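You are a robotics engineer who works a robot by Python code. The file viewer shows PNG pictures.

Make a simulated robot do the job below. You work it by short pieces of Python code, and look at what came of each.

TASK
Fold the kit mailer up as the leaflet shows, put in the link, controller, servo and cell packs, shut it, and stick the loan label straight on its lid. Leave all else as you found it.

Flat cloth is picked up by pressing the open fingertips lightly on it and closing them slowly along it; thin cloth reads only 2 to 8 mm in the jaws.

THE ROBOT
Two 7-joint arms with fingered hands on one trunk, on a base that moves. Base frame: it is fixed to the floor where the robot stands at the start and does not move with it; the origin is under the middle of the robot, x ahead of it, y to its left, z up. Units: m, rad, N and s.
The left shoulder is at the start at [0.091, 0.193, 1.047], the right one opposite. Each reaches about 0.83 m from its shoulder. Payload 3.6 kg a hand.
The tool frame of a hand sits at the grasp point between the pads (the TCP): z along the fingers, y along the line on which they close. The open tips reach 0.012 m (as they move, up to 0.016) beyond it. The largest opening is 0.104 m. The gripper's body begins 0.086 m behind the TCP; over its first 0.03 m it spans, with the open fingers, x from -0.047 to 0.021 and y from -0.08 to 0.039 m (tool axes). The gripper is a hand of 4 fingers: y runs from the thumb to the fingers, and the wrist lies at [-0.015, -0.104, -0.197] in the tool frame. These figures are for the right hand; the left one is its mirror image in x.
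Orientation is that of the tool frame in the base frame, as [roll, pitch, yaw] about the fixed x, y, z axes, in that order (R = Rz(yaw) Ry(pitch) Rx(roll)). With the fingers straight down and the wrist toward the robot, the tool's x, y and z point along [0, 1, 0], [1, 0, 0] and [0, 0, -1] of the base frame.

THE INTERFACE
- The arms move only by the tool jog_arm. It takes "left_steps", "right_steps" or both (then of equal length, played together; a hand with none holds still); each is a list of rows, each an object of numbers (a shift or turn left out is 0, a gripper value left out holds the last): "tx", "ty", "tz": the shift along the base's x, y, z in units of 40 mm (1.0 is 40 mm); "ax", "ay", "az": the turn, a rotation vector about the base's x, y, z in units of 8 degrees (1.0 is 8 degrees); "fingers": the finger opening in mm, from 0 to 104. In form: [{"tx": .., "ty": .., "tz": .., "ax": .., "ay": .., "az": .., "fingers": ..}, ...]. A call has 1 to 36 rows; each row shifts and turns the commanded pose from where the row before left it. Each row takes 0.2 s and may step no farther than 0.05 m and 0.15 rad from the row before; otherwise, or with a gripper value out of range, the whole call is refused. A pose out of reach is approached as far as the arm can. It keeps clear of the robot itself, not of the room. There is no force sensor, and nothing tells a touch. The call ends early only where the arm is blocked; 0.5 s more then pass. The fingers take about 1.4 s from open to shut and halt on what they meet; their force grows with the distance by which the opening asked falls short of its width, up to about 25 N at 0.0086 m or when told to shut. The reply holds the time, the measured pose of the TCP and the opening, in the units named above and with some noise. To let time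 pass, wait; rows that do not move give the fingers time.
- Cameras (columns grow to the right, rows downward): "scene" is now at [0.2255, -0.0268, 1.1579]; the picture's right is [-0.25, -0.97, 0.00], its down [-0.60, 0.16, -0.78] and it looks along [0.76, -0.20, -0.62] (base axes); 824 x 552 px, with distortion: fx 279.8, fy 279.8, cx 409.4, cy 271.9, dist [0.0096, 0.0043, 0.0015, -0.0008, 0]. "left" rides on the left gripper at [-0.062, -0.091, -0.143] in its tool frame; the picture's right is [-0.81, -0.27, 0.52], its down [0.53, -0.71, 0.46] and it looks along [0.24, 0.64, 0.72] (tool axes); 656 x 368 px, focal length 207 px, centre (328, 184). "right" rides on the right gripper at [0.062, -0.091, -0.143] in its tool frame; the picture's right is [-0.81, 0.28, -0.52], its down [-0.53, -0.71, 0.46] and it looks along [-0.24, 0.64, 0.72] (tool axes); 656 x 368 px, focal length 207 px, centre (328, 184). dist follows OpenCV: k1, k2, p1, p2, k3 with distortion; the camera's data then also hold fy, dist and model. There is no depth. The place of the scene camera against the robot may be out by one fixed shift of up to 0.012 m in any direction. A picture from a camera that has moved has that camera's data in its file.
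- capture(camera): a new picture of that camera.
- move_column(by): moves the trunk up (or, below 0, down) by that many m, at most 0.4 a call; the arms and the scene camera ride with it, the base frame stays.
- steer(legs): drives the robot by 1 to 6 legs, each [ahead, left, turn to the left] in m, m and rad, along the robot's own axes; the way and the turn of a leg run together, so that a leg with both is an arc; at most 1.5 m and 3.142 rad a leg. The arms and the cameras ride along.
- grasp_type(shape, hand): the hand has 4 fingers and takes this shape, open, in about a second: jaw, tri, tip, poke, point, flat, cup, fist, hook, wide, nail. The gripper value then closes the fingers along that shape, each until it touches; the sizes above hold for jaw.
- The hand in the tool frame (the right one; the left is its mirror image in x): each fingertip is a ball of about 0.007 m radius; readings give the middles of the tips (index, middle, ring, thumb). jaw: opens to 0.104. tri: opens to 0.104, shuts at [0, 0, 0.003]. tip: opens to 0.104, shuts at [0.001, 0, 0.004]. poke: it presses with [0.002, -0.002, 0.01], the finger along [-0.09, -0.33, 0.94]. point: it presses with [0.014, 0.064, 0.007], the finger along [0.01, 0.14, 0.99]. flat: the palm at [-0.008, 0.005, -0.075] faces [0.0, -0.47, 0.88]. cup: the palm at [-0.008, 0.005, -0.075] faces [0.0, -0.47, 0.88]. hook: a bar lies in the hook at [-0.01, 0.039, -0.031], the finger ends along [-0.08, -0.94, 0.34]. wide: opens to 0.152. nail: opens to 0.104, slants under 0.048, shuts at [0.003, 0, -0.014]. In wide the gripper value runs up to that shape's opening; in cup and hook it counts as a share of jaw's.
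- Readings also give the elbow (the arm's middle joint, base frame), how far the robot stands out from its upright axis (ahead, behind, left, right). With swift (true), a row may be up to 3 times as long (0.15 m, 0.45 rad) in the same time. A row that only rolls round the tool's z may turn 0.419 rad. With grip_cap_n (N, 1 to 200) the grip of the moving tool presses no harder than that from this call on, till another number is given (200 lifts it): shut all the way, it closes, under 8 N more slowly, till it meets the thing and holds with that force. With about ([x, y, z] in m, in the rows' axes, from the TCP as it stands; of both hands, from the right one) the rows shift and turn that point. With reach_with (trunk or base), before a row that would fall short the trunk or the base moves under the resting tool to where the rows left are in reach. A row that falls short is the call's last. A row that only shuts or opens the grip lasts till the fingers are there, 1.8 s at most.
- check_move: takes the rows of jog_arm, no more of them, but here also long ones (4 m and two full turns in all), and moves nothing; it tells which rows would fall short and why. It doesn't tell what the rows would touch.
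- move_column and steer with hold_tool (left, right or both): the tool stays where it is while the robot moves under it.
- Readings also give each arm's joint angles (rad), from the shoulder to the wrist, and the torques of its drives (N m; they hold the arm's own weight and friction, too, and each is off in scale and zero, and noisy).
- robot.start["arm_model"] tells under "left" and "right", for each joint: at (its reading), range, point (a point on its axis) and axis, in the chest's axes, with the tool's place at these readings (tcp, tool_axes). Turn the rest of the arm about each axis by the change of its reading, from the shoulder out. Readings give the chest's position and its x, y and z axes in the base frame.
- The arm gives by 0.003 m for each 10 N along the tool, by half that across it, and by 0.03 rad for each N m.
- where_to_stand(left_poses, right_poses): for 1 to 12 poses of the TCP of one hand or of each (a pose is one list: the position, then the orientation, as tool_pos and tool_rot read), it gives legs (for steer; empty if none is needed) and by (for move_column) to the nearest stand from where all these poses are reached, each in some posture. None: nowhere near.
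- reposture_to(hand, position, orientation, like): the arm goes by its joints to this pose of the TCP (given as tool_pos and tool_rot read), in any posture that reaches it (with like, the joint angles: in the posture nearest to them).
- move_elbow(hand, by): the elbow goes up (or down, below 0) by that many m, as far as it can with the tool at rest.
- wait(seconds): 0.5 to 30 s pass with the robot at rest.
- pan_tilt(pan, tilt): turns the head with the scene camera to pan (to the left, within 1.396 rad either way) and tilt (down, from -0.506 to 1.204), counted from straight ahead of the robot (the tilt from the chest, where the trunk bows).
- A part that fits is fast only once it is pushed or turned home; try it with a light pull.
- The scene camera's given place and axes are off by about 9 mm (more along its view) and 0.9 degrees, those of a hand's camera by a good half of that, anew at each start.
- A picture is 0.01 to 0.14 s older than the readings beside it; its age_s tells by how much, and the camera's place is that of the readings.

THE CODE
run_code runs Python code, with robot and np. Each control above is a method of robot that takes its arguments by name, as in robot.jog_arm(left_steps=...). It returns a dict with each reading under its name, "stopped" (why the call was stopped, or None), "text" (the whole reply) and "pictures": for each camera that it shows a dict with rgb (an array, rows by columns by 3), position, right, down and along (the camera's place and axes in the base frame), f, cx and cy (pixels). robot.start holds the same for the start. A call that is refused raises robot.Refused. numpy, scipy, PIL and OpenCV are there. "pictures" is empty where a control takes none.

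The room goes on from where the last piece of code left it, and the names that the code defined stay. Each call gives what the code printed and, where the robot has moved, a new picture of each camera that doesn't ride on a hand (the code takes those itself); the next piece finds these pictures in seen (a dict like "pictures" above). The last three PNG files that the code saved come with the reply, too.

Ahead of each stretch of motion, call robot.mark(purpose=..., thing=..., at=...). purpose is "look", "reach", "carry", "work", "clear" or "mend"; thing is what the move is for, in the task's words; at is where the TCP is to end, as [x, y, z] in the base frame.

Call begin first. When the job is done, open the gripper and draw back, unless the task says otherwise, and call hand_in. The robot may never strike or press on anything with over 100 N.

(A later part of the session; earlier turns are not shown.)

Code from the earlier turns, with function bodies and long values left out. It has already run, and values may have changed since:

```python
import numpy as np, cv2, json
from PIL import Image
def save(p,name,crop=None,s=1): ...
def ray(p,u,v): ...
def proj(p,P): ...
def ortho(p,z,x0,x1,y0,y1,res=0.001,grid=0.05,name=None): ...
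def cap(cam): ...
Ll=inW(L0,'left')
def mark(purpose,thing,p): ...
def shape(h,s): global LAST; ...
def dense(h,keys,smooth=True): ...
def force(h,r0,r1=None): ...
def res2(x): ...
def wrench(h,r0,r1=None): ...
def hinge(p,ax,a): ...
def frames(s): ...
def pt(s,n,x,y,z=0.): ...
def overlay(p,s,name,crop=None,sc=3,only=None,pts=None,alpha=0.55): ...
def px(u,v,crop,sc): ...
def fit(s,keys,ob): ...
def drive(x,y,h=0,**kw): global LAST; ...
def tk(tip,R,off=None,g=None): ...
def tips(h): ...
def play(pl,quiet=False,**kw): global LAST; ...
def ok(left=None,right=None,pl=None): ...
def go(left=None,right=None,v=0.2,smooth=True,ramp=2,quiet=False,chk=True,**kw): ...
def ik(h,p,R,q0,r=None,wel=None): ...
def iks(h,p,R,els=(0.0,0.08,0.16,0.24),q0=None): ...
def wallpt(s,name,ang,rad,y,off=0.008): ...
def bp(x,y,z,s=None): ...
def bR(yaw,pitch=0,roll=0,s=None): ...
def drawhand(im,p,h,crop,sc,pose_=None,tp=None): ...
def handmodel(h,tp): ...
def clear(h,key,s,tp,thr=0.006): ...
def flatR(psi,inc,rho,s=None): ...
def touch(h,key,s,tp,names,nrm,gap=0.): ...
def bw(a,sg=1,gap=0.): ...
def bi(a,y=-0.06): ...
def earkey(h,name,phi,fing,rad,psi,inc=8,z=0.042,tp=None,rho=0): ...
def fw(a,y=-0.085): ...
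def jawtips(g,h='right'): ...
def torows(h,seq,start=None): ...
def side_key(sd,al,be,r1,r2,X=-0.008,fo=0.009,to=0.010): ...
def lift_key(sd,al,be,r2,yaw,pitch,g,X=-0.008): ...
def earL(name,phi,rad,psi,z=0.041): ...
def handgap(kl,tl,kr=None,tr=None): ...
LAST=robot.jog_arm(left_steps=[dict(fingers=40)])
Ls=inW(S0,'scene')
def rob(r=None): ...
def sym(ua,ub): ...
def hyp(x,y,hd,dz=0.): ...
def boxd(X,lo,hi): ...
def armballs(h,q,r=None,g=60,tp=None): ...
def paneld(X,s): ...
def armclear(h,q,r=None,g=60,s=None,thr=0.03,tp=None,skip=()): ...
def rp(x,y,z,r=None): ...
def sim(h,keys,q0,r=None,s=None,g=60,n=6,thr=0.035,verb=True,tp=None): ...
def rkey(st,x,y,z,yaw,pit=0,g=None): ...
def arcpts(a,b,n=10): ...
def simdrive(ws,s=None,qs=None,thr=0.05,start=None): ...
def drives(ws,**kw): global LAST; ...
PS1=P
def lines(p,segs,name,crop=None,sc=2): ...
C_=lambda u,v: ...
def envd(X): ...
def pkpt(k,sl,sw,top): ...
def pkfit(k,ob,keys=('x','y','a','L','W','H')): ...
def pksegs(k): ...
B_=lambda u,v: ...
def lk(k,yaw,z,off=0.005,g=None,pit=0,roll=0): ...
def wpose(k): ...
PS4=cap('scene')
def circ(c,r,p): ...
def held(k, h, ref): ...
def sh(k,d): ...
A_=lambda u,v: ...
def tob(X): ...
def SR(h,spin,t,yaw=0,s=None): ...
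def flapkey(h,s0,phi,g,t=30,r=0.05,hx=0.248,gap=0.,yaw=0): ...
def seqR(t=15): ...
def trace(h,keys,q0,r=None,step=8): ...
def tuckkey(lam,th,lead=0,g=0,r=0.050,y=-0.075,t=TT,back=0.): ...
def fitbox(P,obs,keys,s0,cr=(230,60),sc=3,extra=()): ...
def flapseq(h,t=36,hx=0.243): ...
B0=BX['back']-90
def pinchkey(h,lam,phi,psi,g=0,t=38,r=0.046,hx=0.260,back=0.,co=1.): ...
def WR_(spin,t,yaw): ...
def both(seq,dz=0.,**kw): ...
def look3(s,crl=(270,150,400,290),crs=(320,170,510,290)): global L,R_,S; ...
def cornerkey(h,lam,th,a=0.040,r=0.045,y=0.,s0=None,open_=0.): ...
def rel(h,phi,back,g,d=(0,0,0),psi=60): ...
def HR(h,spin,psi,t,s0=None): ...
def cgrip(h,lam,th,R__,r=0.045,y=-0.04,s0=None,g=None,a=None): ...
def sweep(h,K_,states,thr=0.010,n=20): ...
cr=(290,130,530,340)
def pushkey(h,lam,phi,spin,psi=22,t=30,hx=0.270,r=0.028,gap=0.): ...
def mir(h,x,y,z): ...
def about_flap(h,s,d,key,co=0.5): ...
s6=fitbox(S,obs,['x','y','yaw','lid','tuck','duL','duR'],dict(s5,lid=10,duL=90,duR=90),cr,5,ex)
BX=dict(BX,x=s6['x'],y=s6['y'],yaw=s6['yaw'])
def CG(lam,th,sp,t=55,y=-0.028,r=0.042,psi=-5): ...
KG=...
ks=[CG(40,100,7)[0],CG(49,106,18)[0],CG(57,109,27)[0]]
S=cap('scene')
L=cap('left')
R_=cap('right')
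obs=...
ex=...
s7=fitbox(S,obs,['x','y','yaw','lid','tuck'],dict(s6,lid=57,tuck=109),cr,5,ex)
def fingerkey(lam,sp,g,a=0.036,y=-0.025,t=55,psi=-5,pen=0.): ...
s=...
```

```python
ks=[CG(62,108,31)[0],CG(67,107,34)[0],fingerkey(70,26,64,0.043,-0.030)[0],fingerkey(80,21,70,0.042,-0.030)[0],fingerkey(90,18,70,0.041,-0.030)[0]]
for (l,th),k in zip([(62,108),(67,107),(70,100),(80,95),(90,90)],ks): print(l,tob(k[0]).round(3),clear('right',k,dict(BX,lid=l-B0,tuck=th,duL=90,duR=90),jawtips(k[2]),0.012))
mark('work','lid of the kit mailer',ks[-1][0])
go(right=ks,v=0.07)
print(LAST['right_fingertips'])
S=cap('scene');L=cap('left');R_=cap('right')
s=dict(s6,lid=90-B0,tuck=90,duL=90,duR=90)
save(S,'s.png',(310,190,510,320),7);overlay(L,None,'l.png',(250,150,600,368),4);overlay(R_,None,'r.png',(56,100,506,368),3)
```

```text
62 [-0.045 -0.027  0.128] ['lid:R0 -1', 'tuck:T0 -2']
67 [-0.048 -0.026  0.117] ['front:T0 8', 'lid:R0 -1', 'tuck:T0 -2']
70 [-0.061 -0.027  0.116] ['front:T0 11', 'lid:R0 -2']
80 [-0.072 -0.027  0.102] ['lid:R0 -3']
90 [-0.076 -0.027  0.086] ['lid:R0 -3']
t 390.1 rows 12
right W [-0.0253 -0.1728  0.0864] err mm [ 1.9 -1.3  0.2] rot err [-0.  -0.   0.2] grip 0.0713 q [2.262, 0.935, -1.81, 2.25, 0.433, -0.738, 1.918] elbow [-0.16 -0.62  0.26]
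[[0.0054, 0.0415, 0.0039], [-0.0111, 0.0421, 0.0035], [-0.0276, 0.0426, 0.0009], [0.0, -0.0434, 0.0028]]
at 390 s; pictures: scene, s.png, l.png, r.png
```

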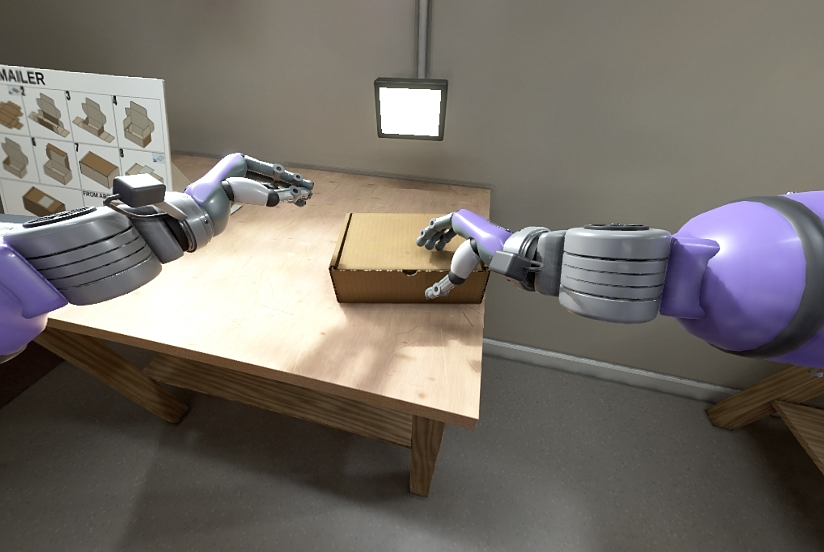

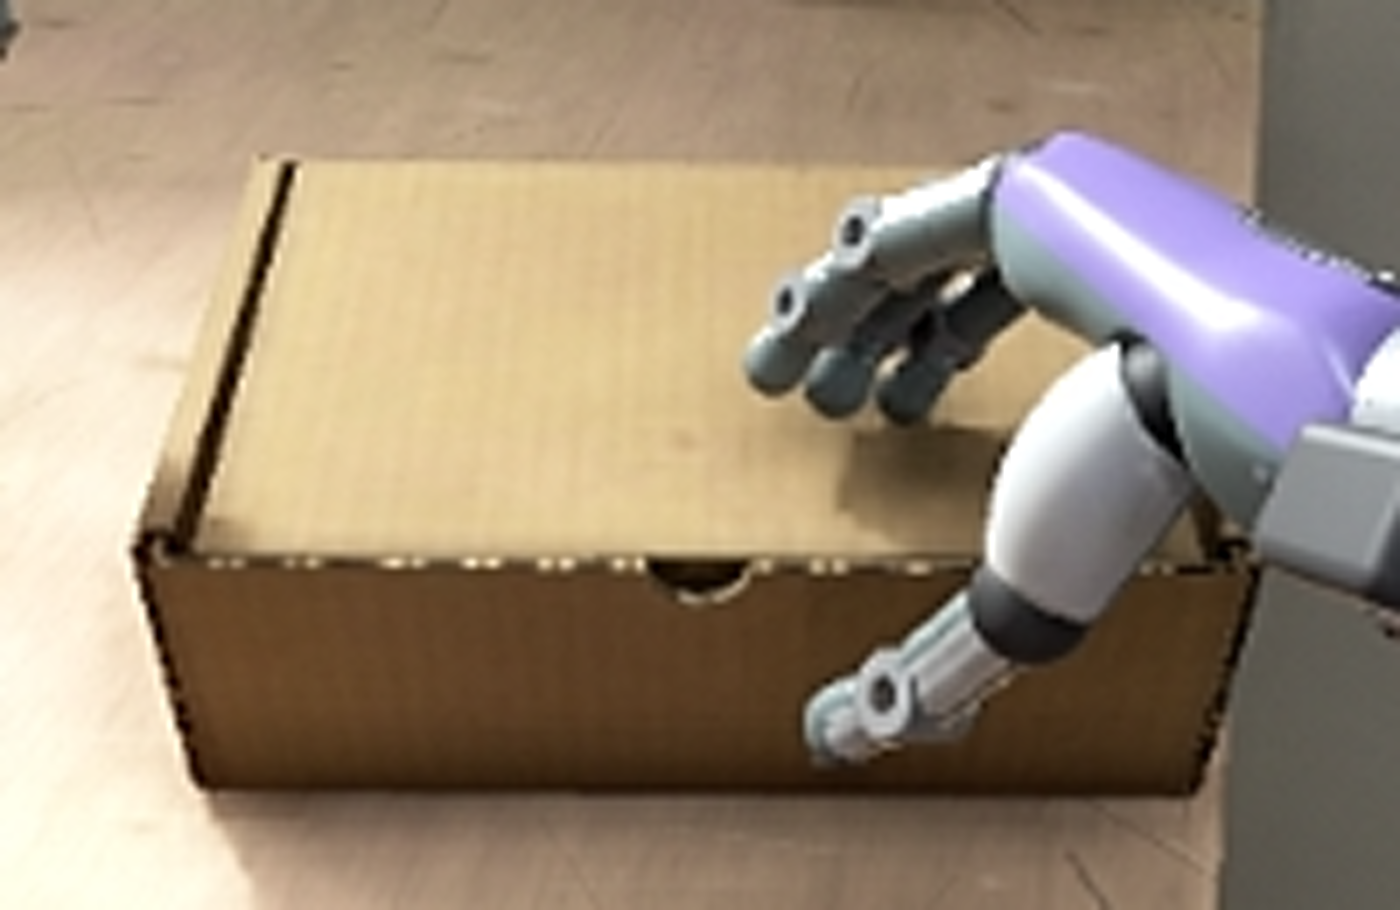

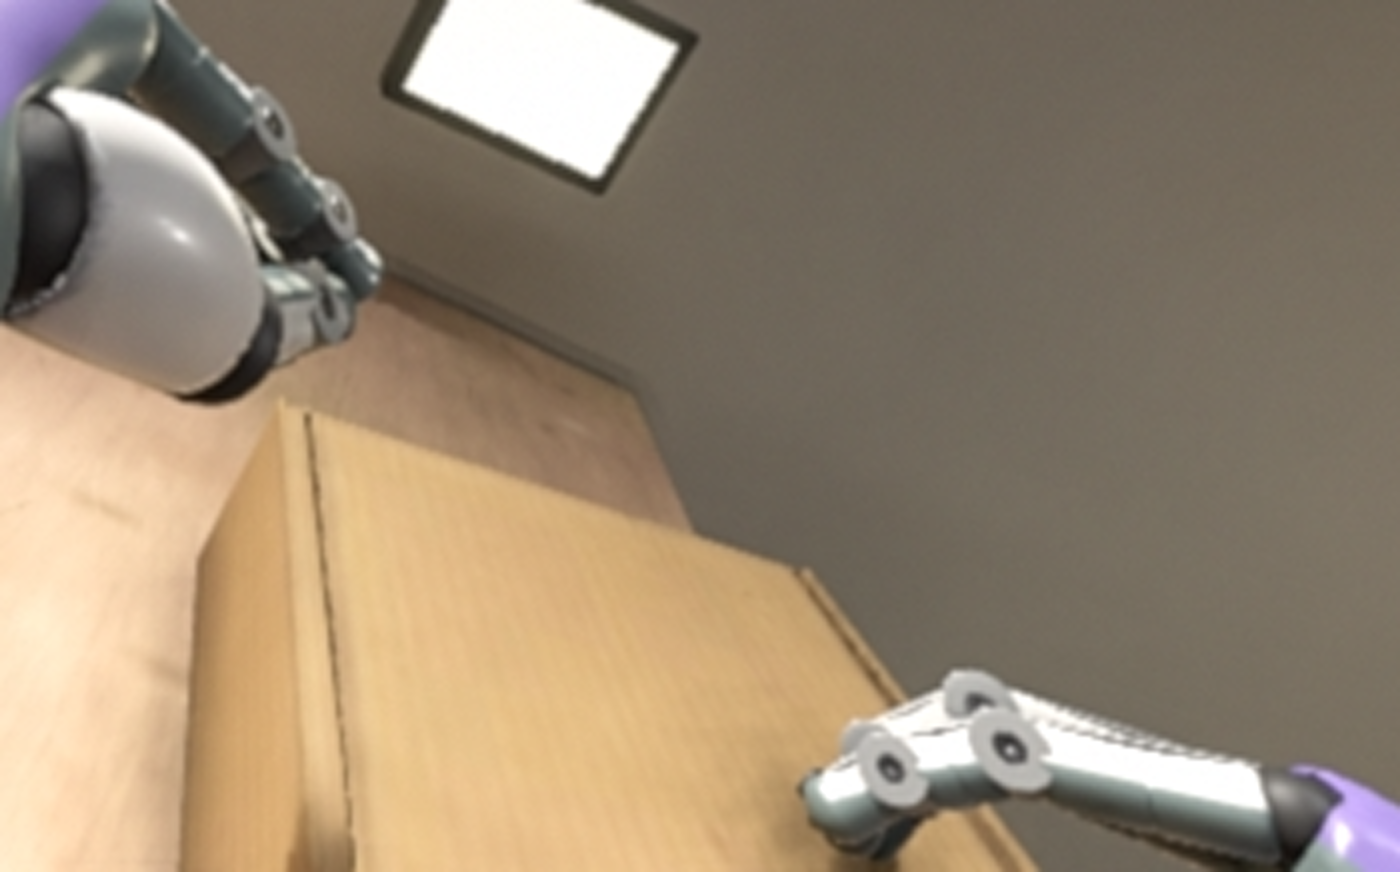

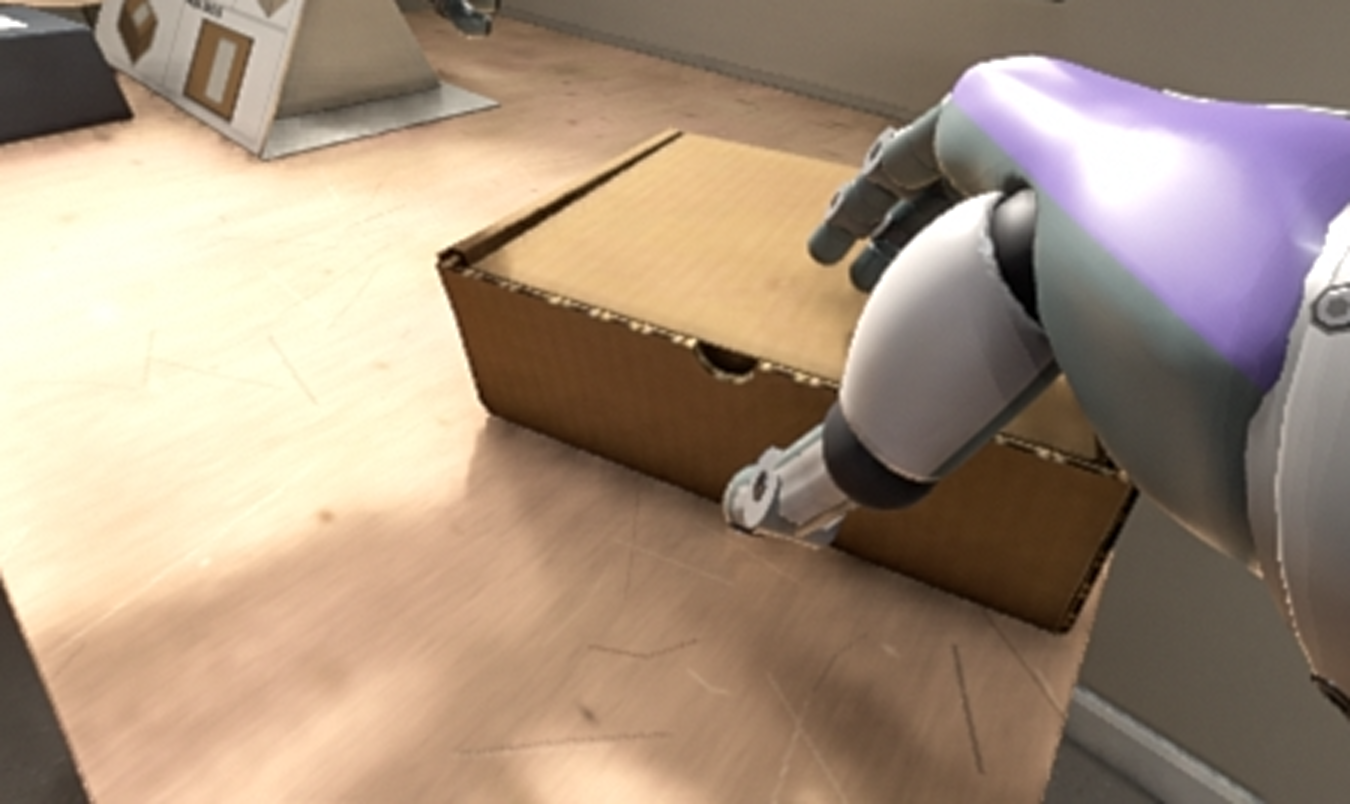

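```python
kd=sh(ks[-1],[0,0,-0.005])
go(right=[kd],v=0.02,ramp=1);print(LAST['right_fingertips'],LAST['right_joint torques'])
S0_=cap('scene');R0_=cap('right')
ku=sh(ks[-1],[0,0,0.035]);mark('clear','lid of the kit mailer',ku[0])
go(right=[ku],v=0.08,ramp=1);print(LAST['right_fingertips'],LAST['right_joint torques'])
S=cap('scene');L=cap('left');R_=cap('right')
a=overlay(S0_,None,None,(310,190,510,320),6);b=overlay(S,None,None,(310,190,510,320),6);Image.fromarray(np.vstack([a,b])).save('s.png')
overlay(L,None,'l.png',(250,150,600,368),4);overlay(R_,None,'r.png',(56,100,506,368),3)
```

```text
t 390.8 rows 2
right W [-0.0254 -0.1732  0.0849] err mm [ 1.9 -1.6  3.7] rot err [ 0.  -0.6  0. ] grip 0.0713 q [2.248, 0.937, -1.805, 2.255, 0.405, -0.749, 1.925] elbow [-0.16 -0.62  0.25]
[[0.0054, 0.0415, 0.0039], [-0.0111, 0.0421, 0.0035], [-0.0273, 0.0419, 0.0003], [0.0, -0.0434, 0.0028]] [9.01, -0.81, 3.93, 0.59, 0.47, 0.03, 0.13]
t 392.0 rows 4
right W [-0.0262 -0.1698  0.1205] err mm [ 1.1  1.7 -0.7] rot err [-0.1  0.2  0.2] grip 0.0713 q [2.347, 0.939, -1.78, 2.26, 0.581, -0.759, 1.855] elbow [-0.16 -0.62  0.27]
[[0.0054, 0.0415, 0.0039], [-0.0111, 0.0421, 0.0035], [-0.0284, 0.0418, -0.0005], [0.0, -0.0434, 0.0028]] [13.31, -0.17, 7.33, -0.49, -0.51, 0.4, -0.03]
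at 392 s; pictures: scene, s.png, l.png, r.png
```

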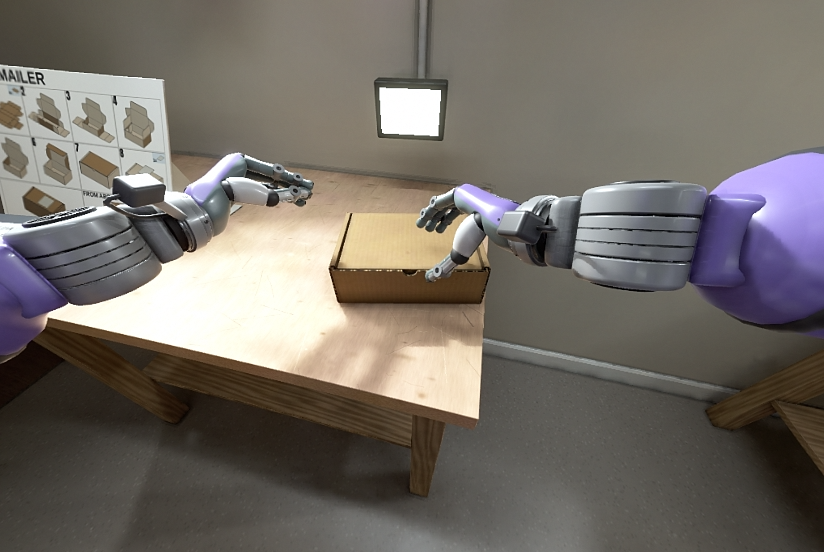

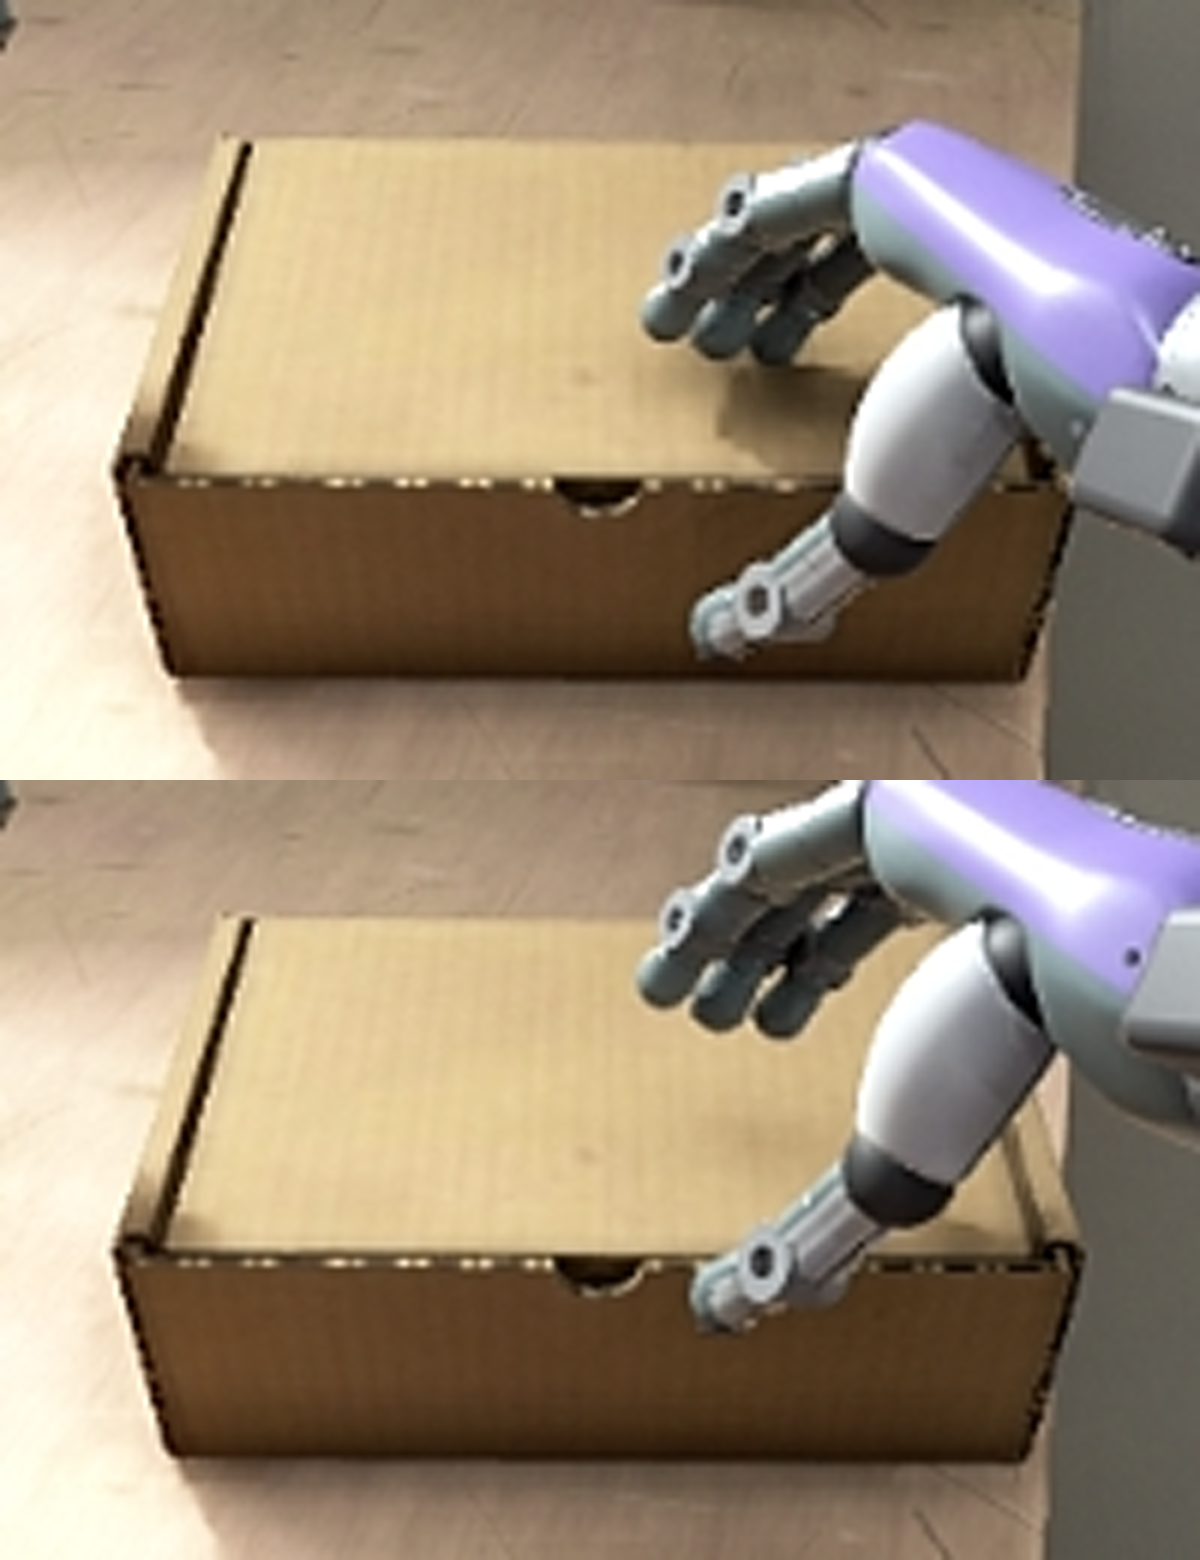

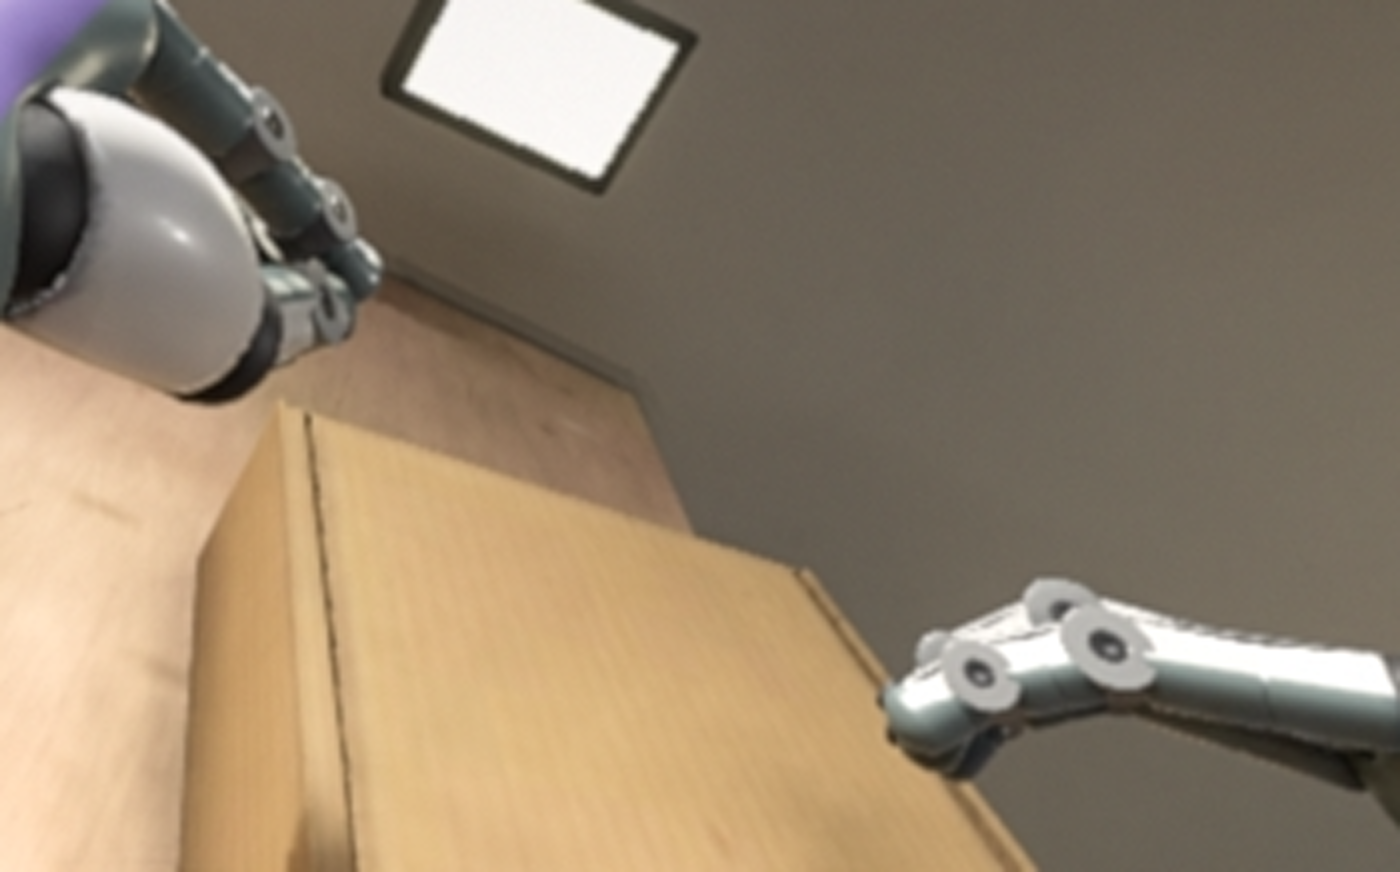

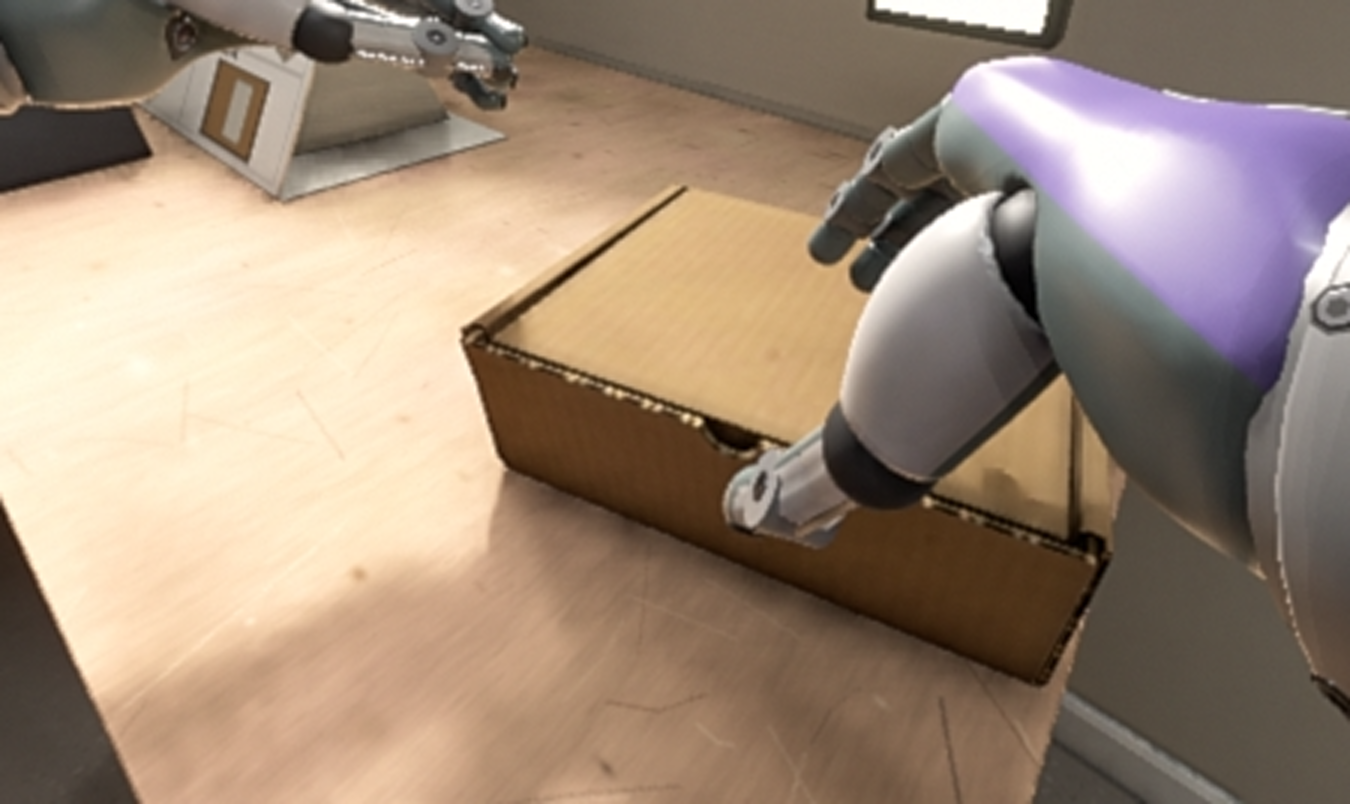

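```python
pics={k:v for k,v in globals().items() if isinstance(v,dict) and 'rgb' in v}
lab=np.array([-0.14,0.54,0.074]);lf=np.array([0.03,0.42,0.07])
for k,p in pics.items():
    o=[]
    for X in(lab,lf):
        uv=proj(p,X[None])[0];H,W_=p['rgb'].shape[:2]
        try:
            c,d=ray(p,*uv);dist=np.linalg.norm(X-c);front=np.dot(X-c,d)>0
        except Exception as e: dist=-1;front=True
        if 0<uv[0]<W_ and 0<uv[1]<H and front: o.append((uv.round().tolist(),round(float(dist),2)))
        else: o.append(None)
    if any(o) and min(x[1] for x in o if x)<0.62: print(k,p['rgb'].shape[1],o)
```

```text
Ls 824 [([335.0, 285.0], 0.46), ([374.0, 224.0], 0.62)]
Ll 656 [([392.0, 268.0], 0.33), ([390.0, 151.0], 0.41)]
Lr 656 [([151.0, 61.0], 0.5), ([255.0, 63.0], 0.6)]
Q 656 [([132.0, 61.0], 0.69), ([225.0, 101.0], 0.59)]
w 656 [([151.0, 61.0], 0.5), ([255.0, 63.0], 0.6)]
QL1 656 [([543.0, 11.0], 0.43), ([403.0, 41.0], 0.53)]
PS1 824 [([570.0, 325.0], 0.41), ([515.0, 231.0], 0.55)]
QR1 656 [None, ([456.0, 366.0], 0.37)]
PS2 824 [([571.0, 324.0], 0.41), ([515.0, 231.0], 0.55)]
PS3 824 [([567.0, 324.0], 0.41), ([499.0, 232.0], 0.54)]
QR2 656 [None, ([445.0, 336.0], 0.37)]
Lw 824 [([335.0, 285.0], 0.46), ([374.0, 224.0], 0.62)]
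PS4 824 [([479.0, 294.0], 0.4), ([400.0, 225.0], 0.53)]
QB 656 [None, ([161.0, 315.0], 0.5)]
QL7 656 [None, ([181.0, 288.0], 0.42)]
at 392 s; pictures: none, as the robot has not moved
```

```python
save(PS4,'a.png',(330,110,600,380),5);save(Ll,'b.png',(280,40,520,340),5)
a=ortho(PS4,0.074,-0.23,-0.03,0.44,0.66,0.0004,0.02);b=ortho(Ls,0.074,-0.23,-0.03,0.44,0.66,0.0004,0.02);c=ortho(Ll,0.074,-0.23,-0.03,0.44,0.66,0.0004,0.02);d=ortho(PS1,0.074,-0.23,-0.03,0.44,0.66,0.0004,0.02)
Image.fromarray(np.vstack([np.hstack([a,b]),np.hstack([c,d])])).save('c.png')
```

```text
at 392 s; pictures: a.png, b.png, c.png
```

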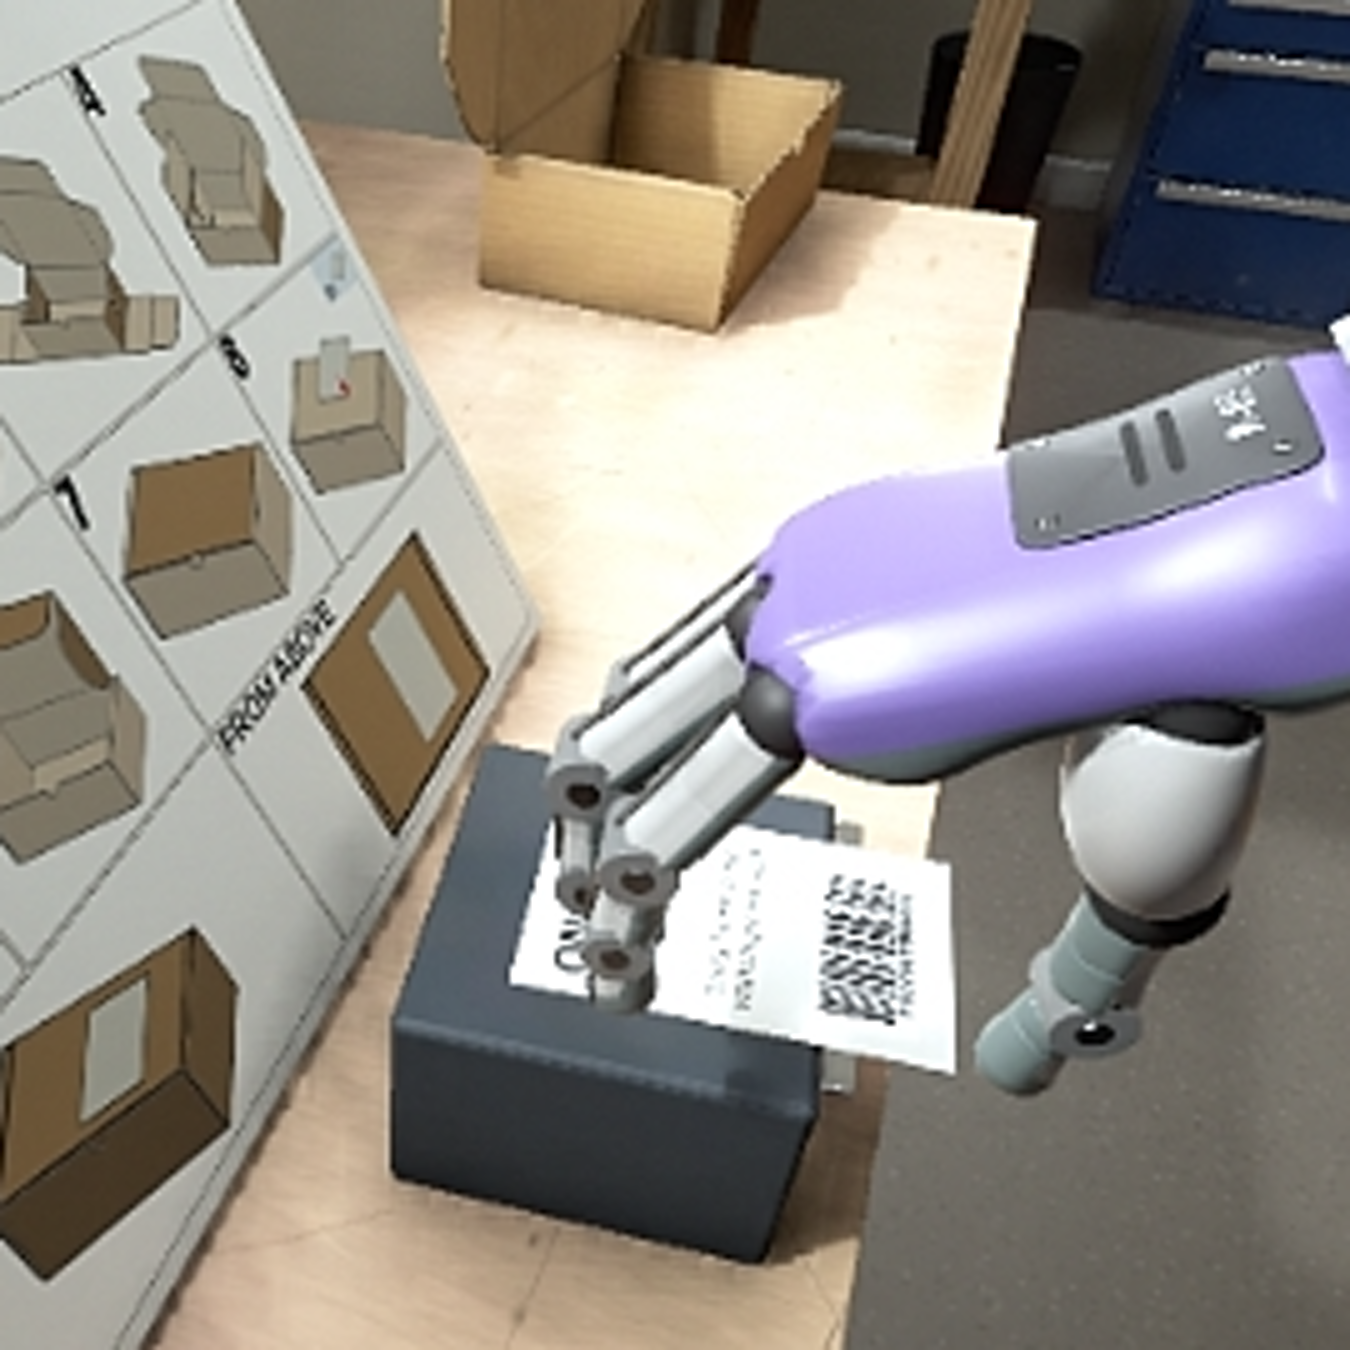

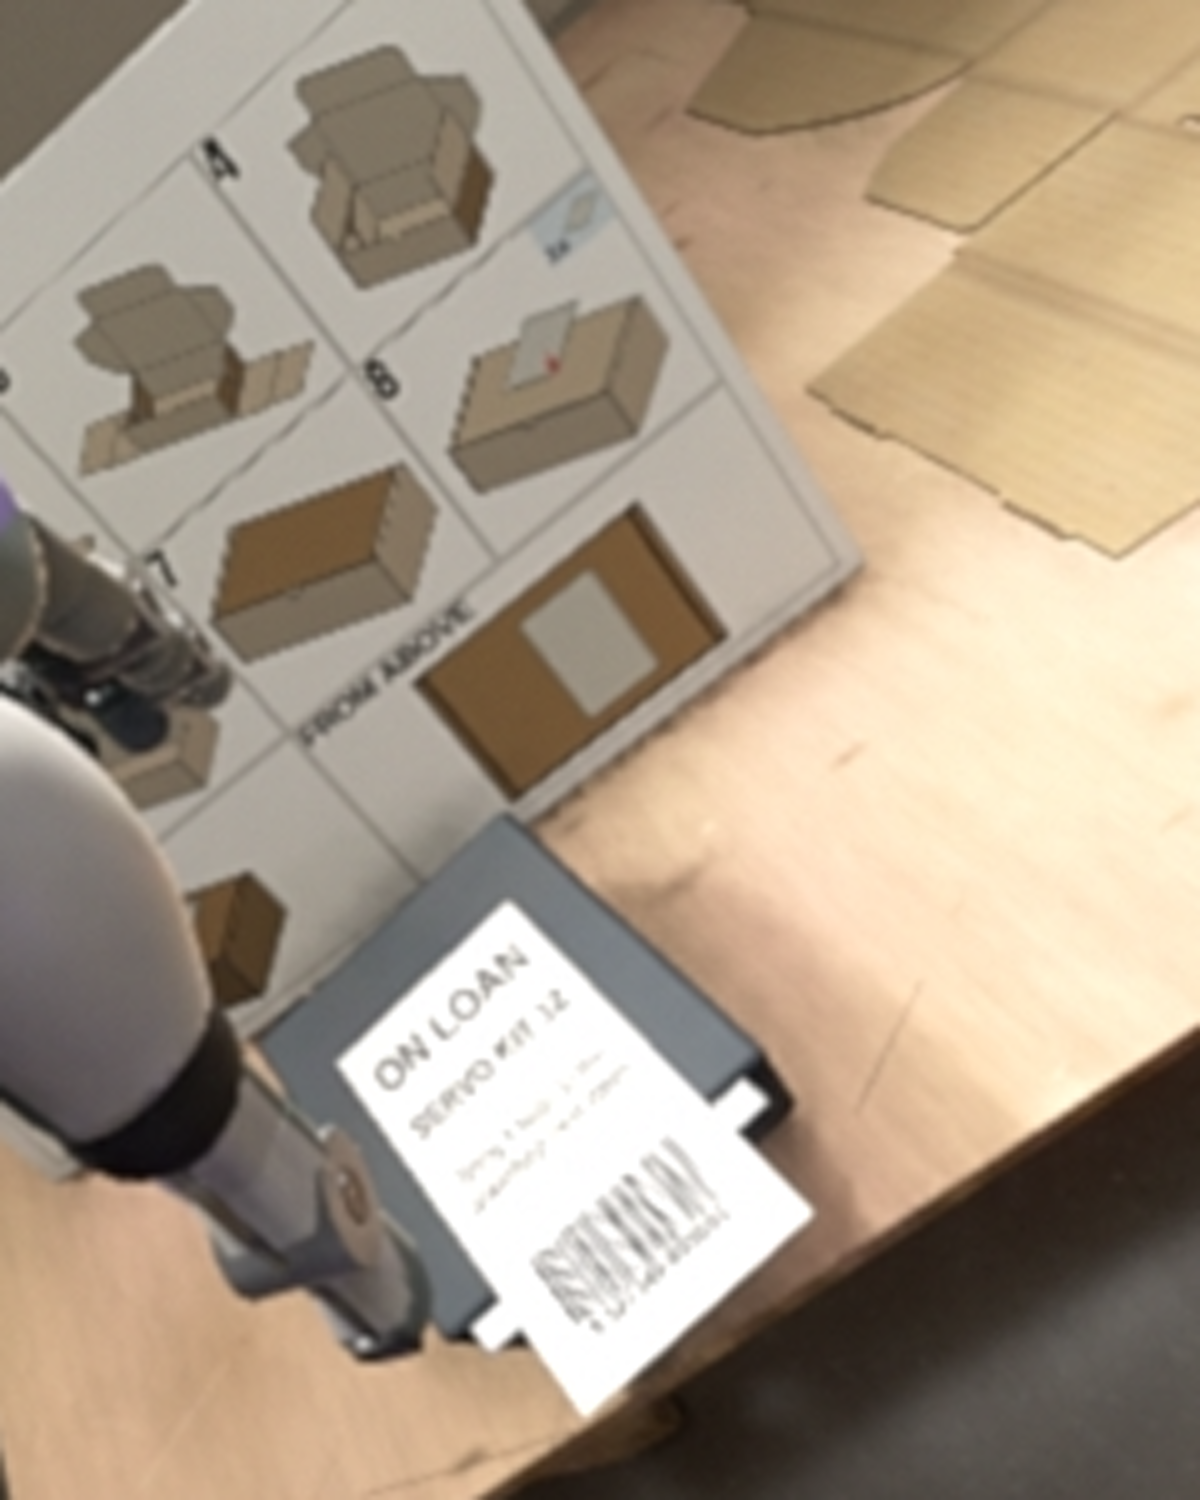

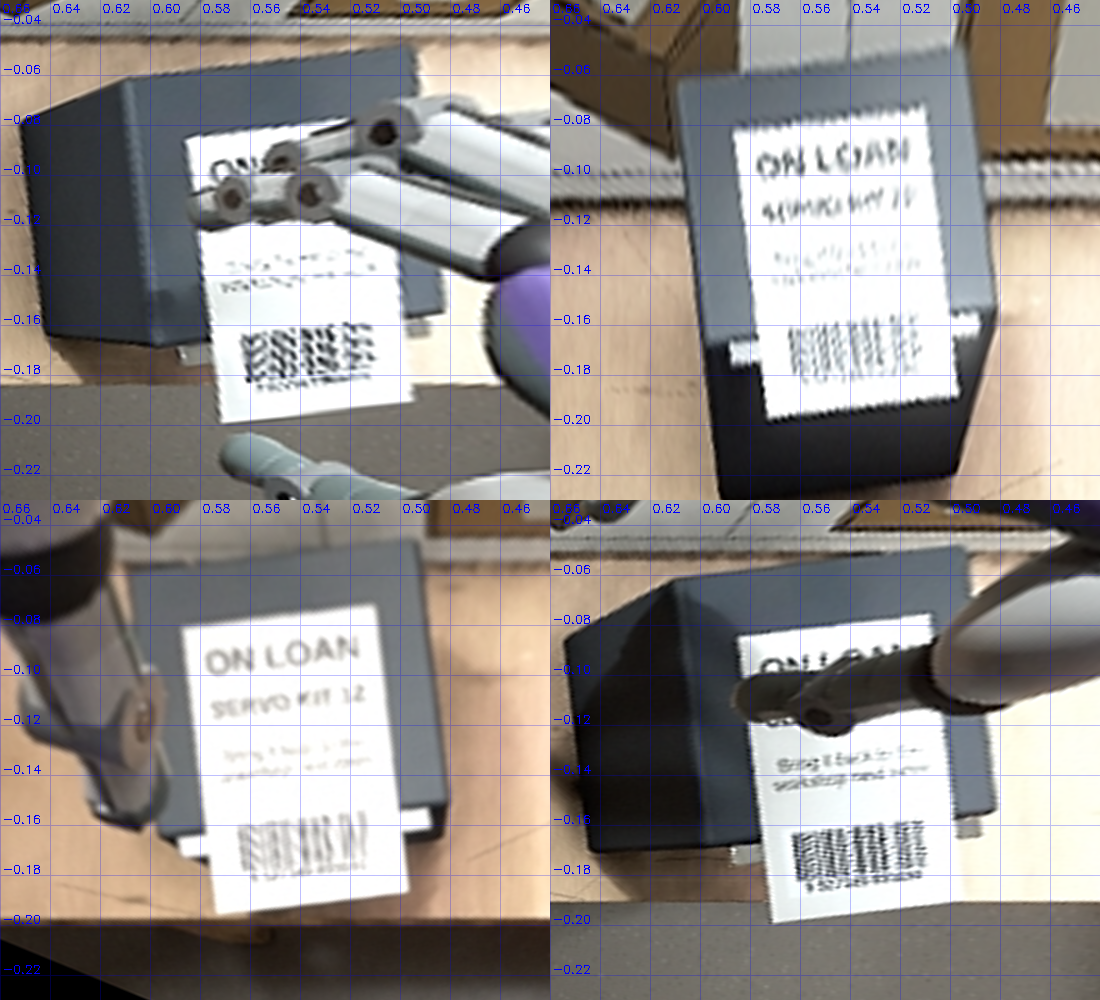

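```python
def leaf(p,y0=0.324,y1=0.748,v0=0,v1=0.2,res=0.0003):
    d=np.array([0.151,0,0.264]);d/=np.linalg.norm(d)
    ys=np.arange(y1,y0,-res);vs=np.arange(v1,v0,-res);V,Y=np.meshgrid(vs,ys,indexing='ij')
    P=np.stack([-0.015+V*d[0],Y,V*d[2]],-1);uv=proj(p,P).astype(np.float32)
    return cv2.remap(p['rgb'],uv[...,0],uv[...,1],cv2.INTER_CUBIC)
Image.fromarray(np.vstack([leaf(Ls),leaf(PS4)])).save('a.png');Image.fromarray(np.vstack([leaf(Ll),leaf(PS1)])).save('b.png')
```

```text
at 392 s; pictures: a.png, b.png
```

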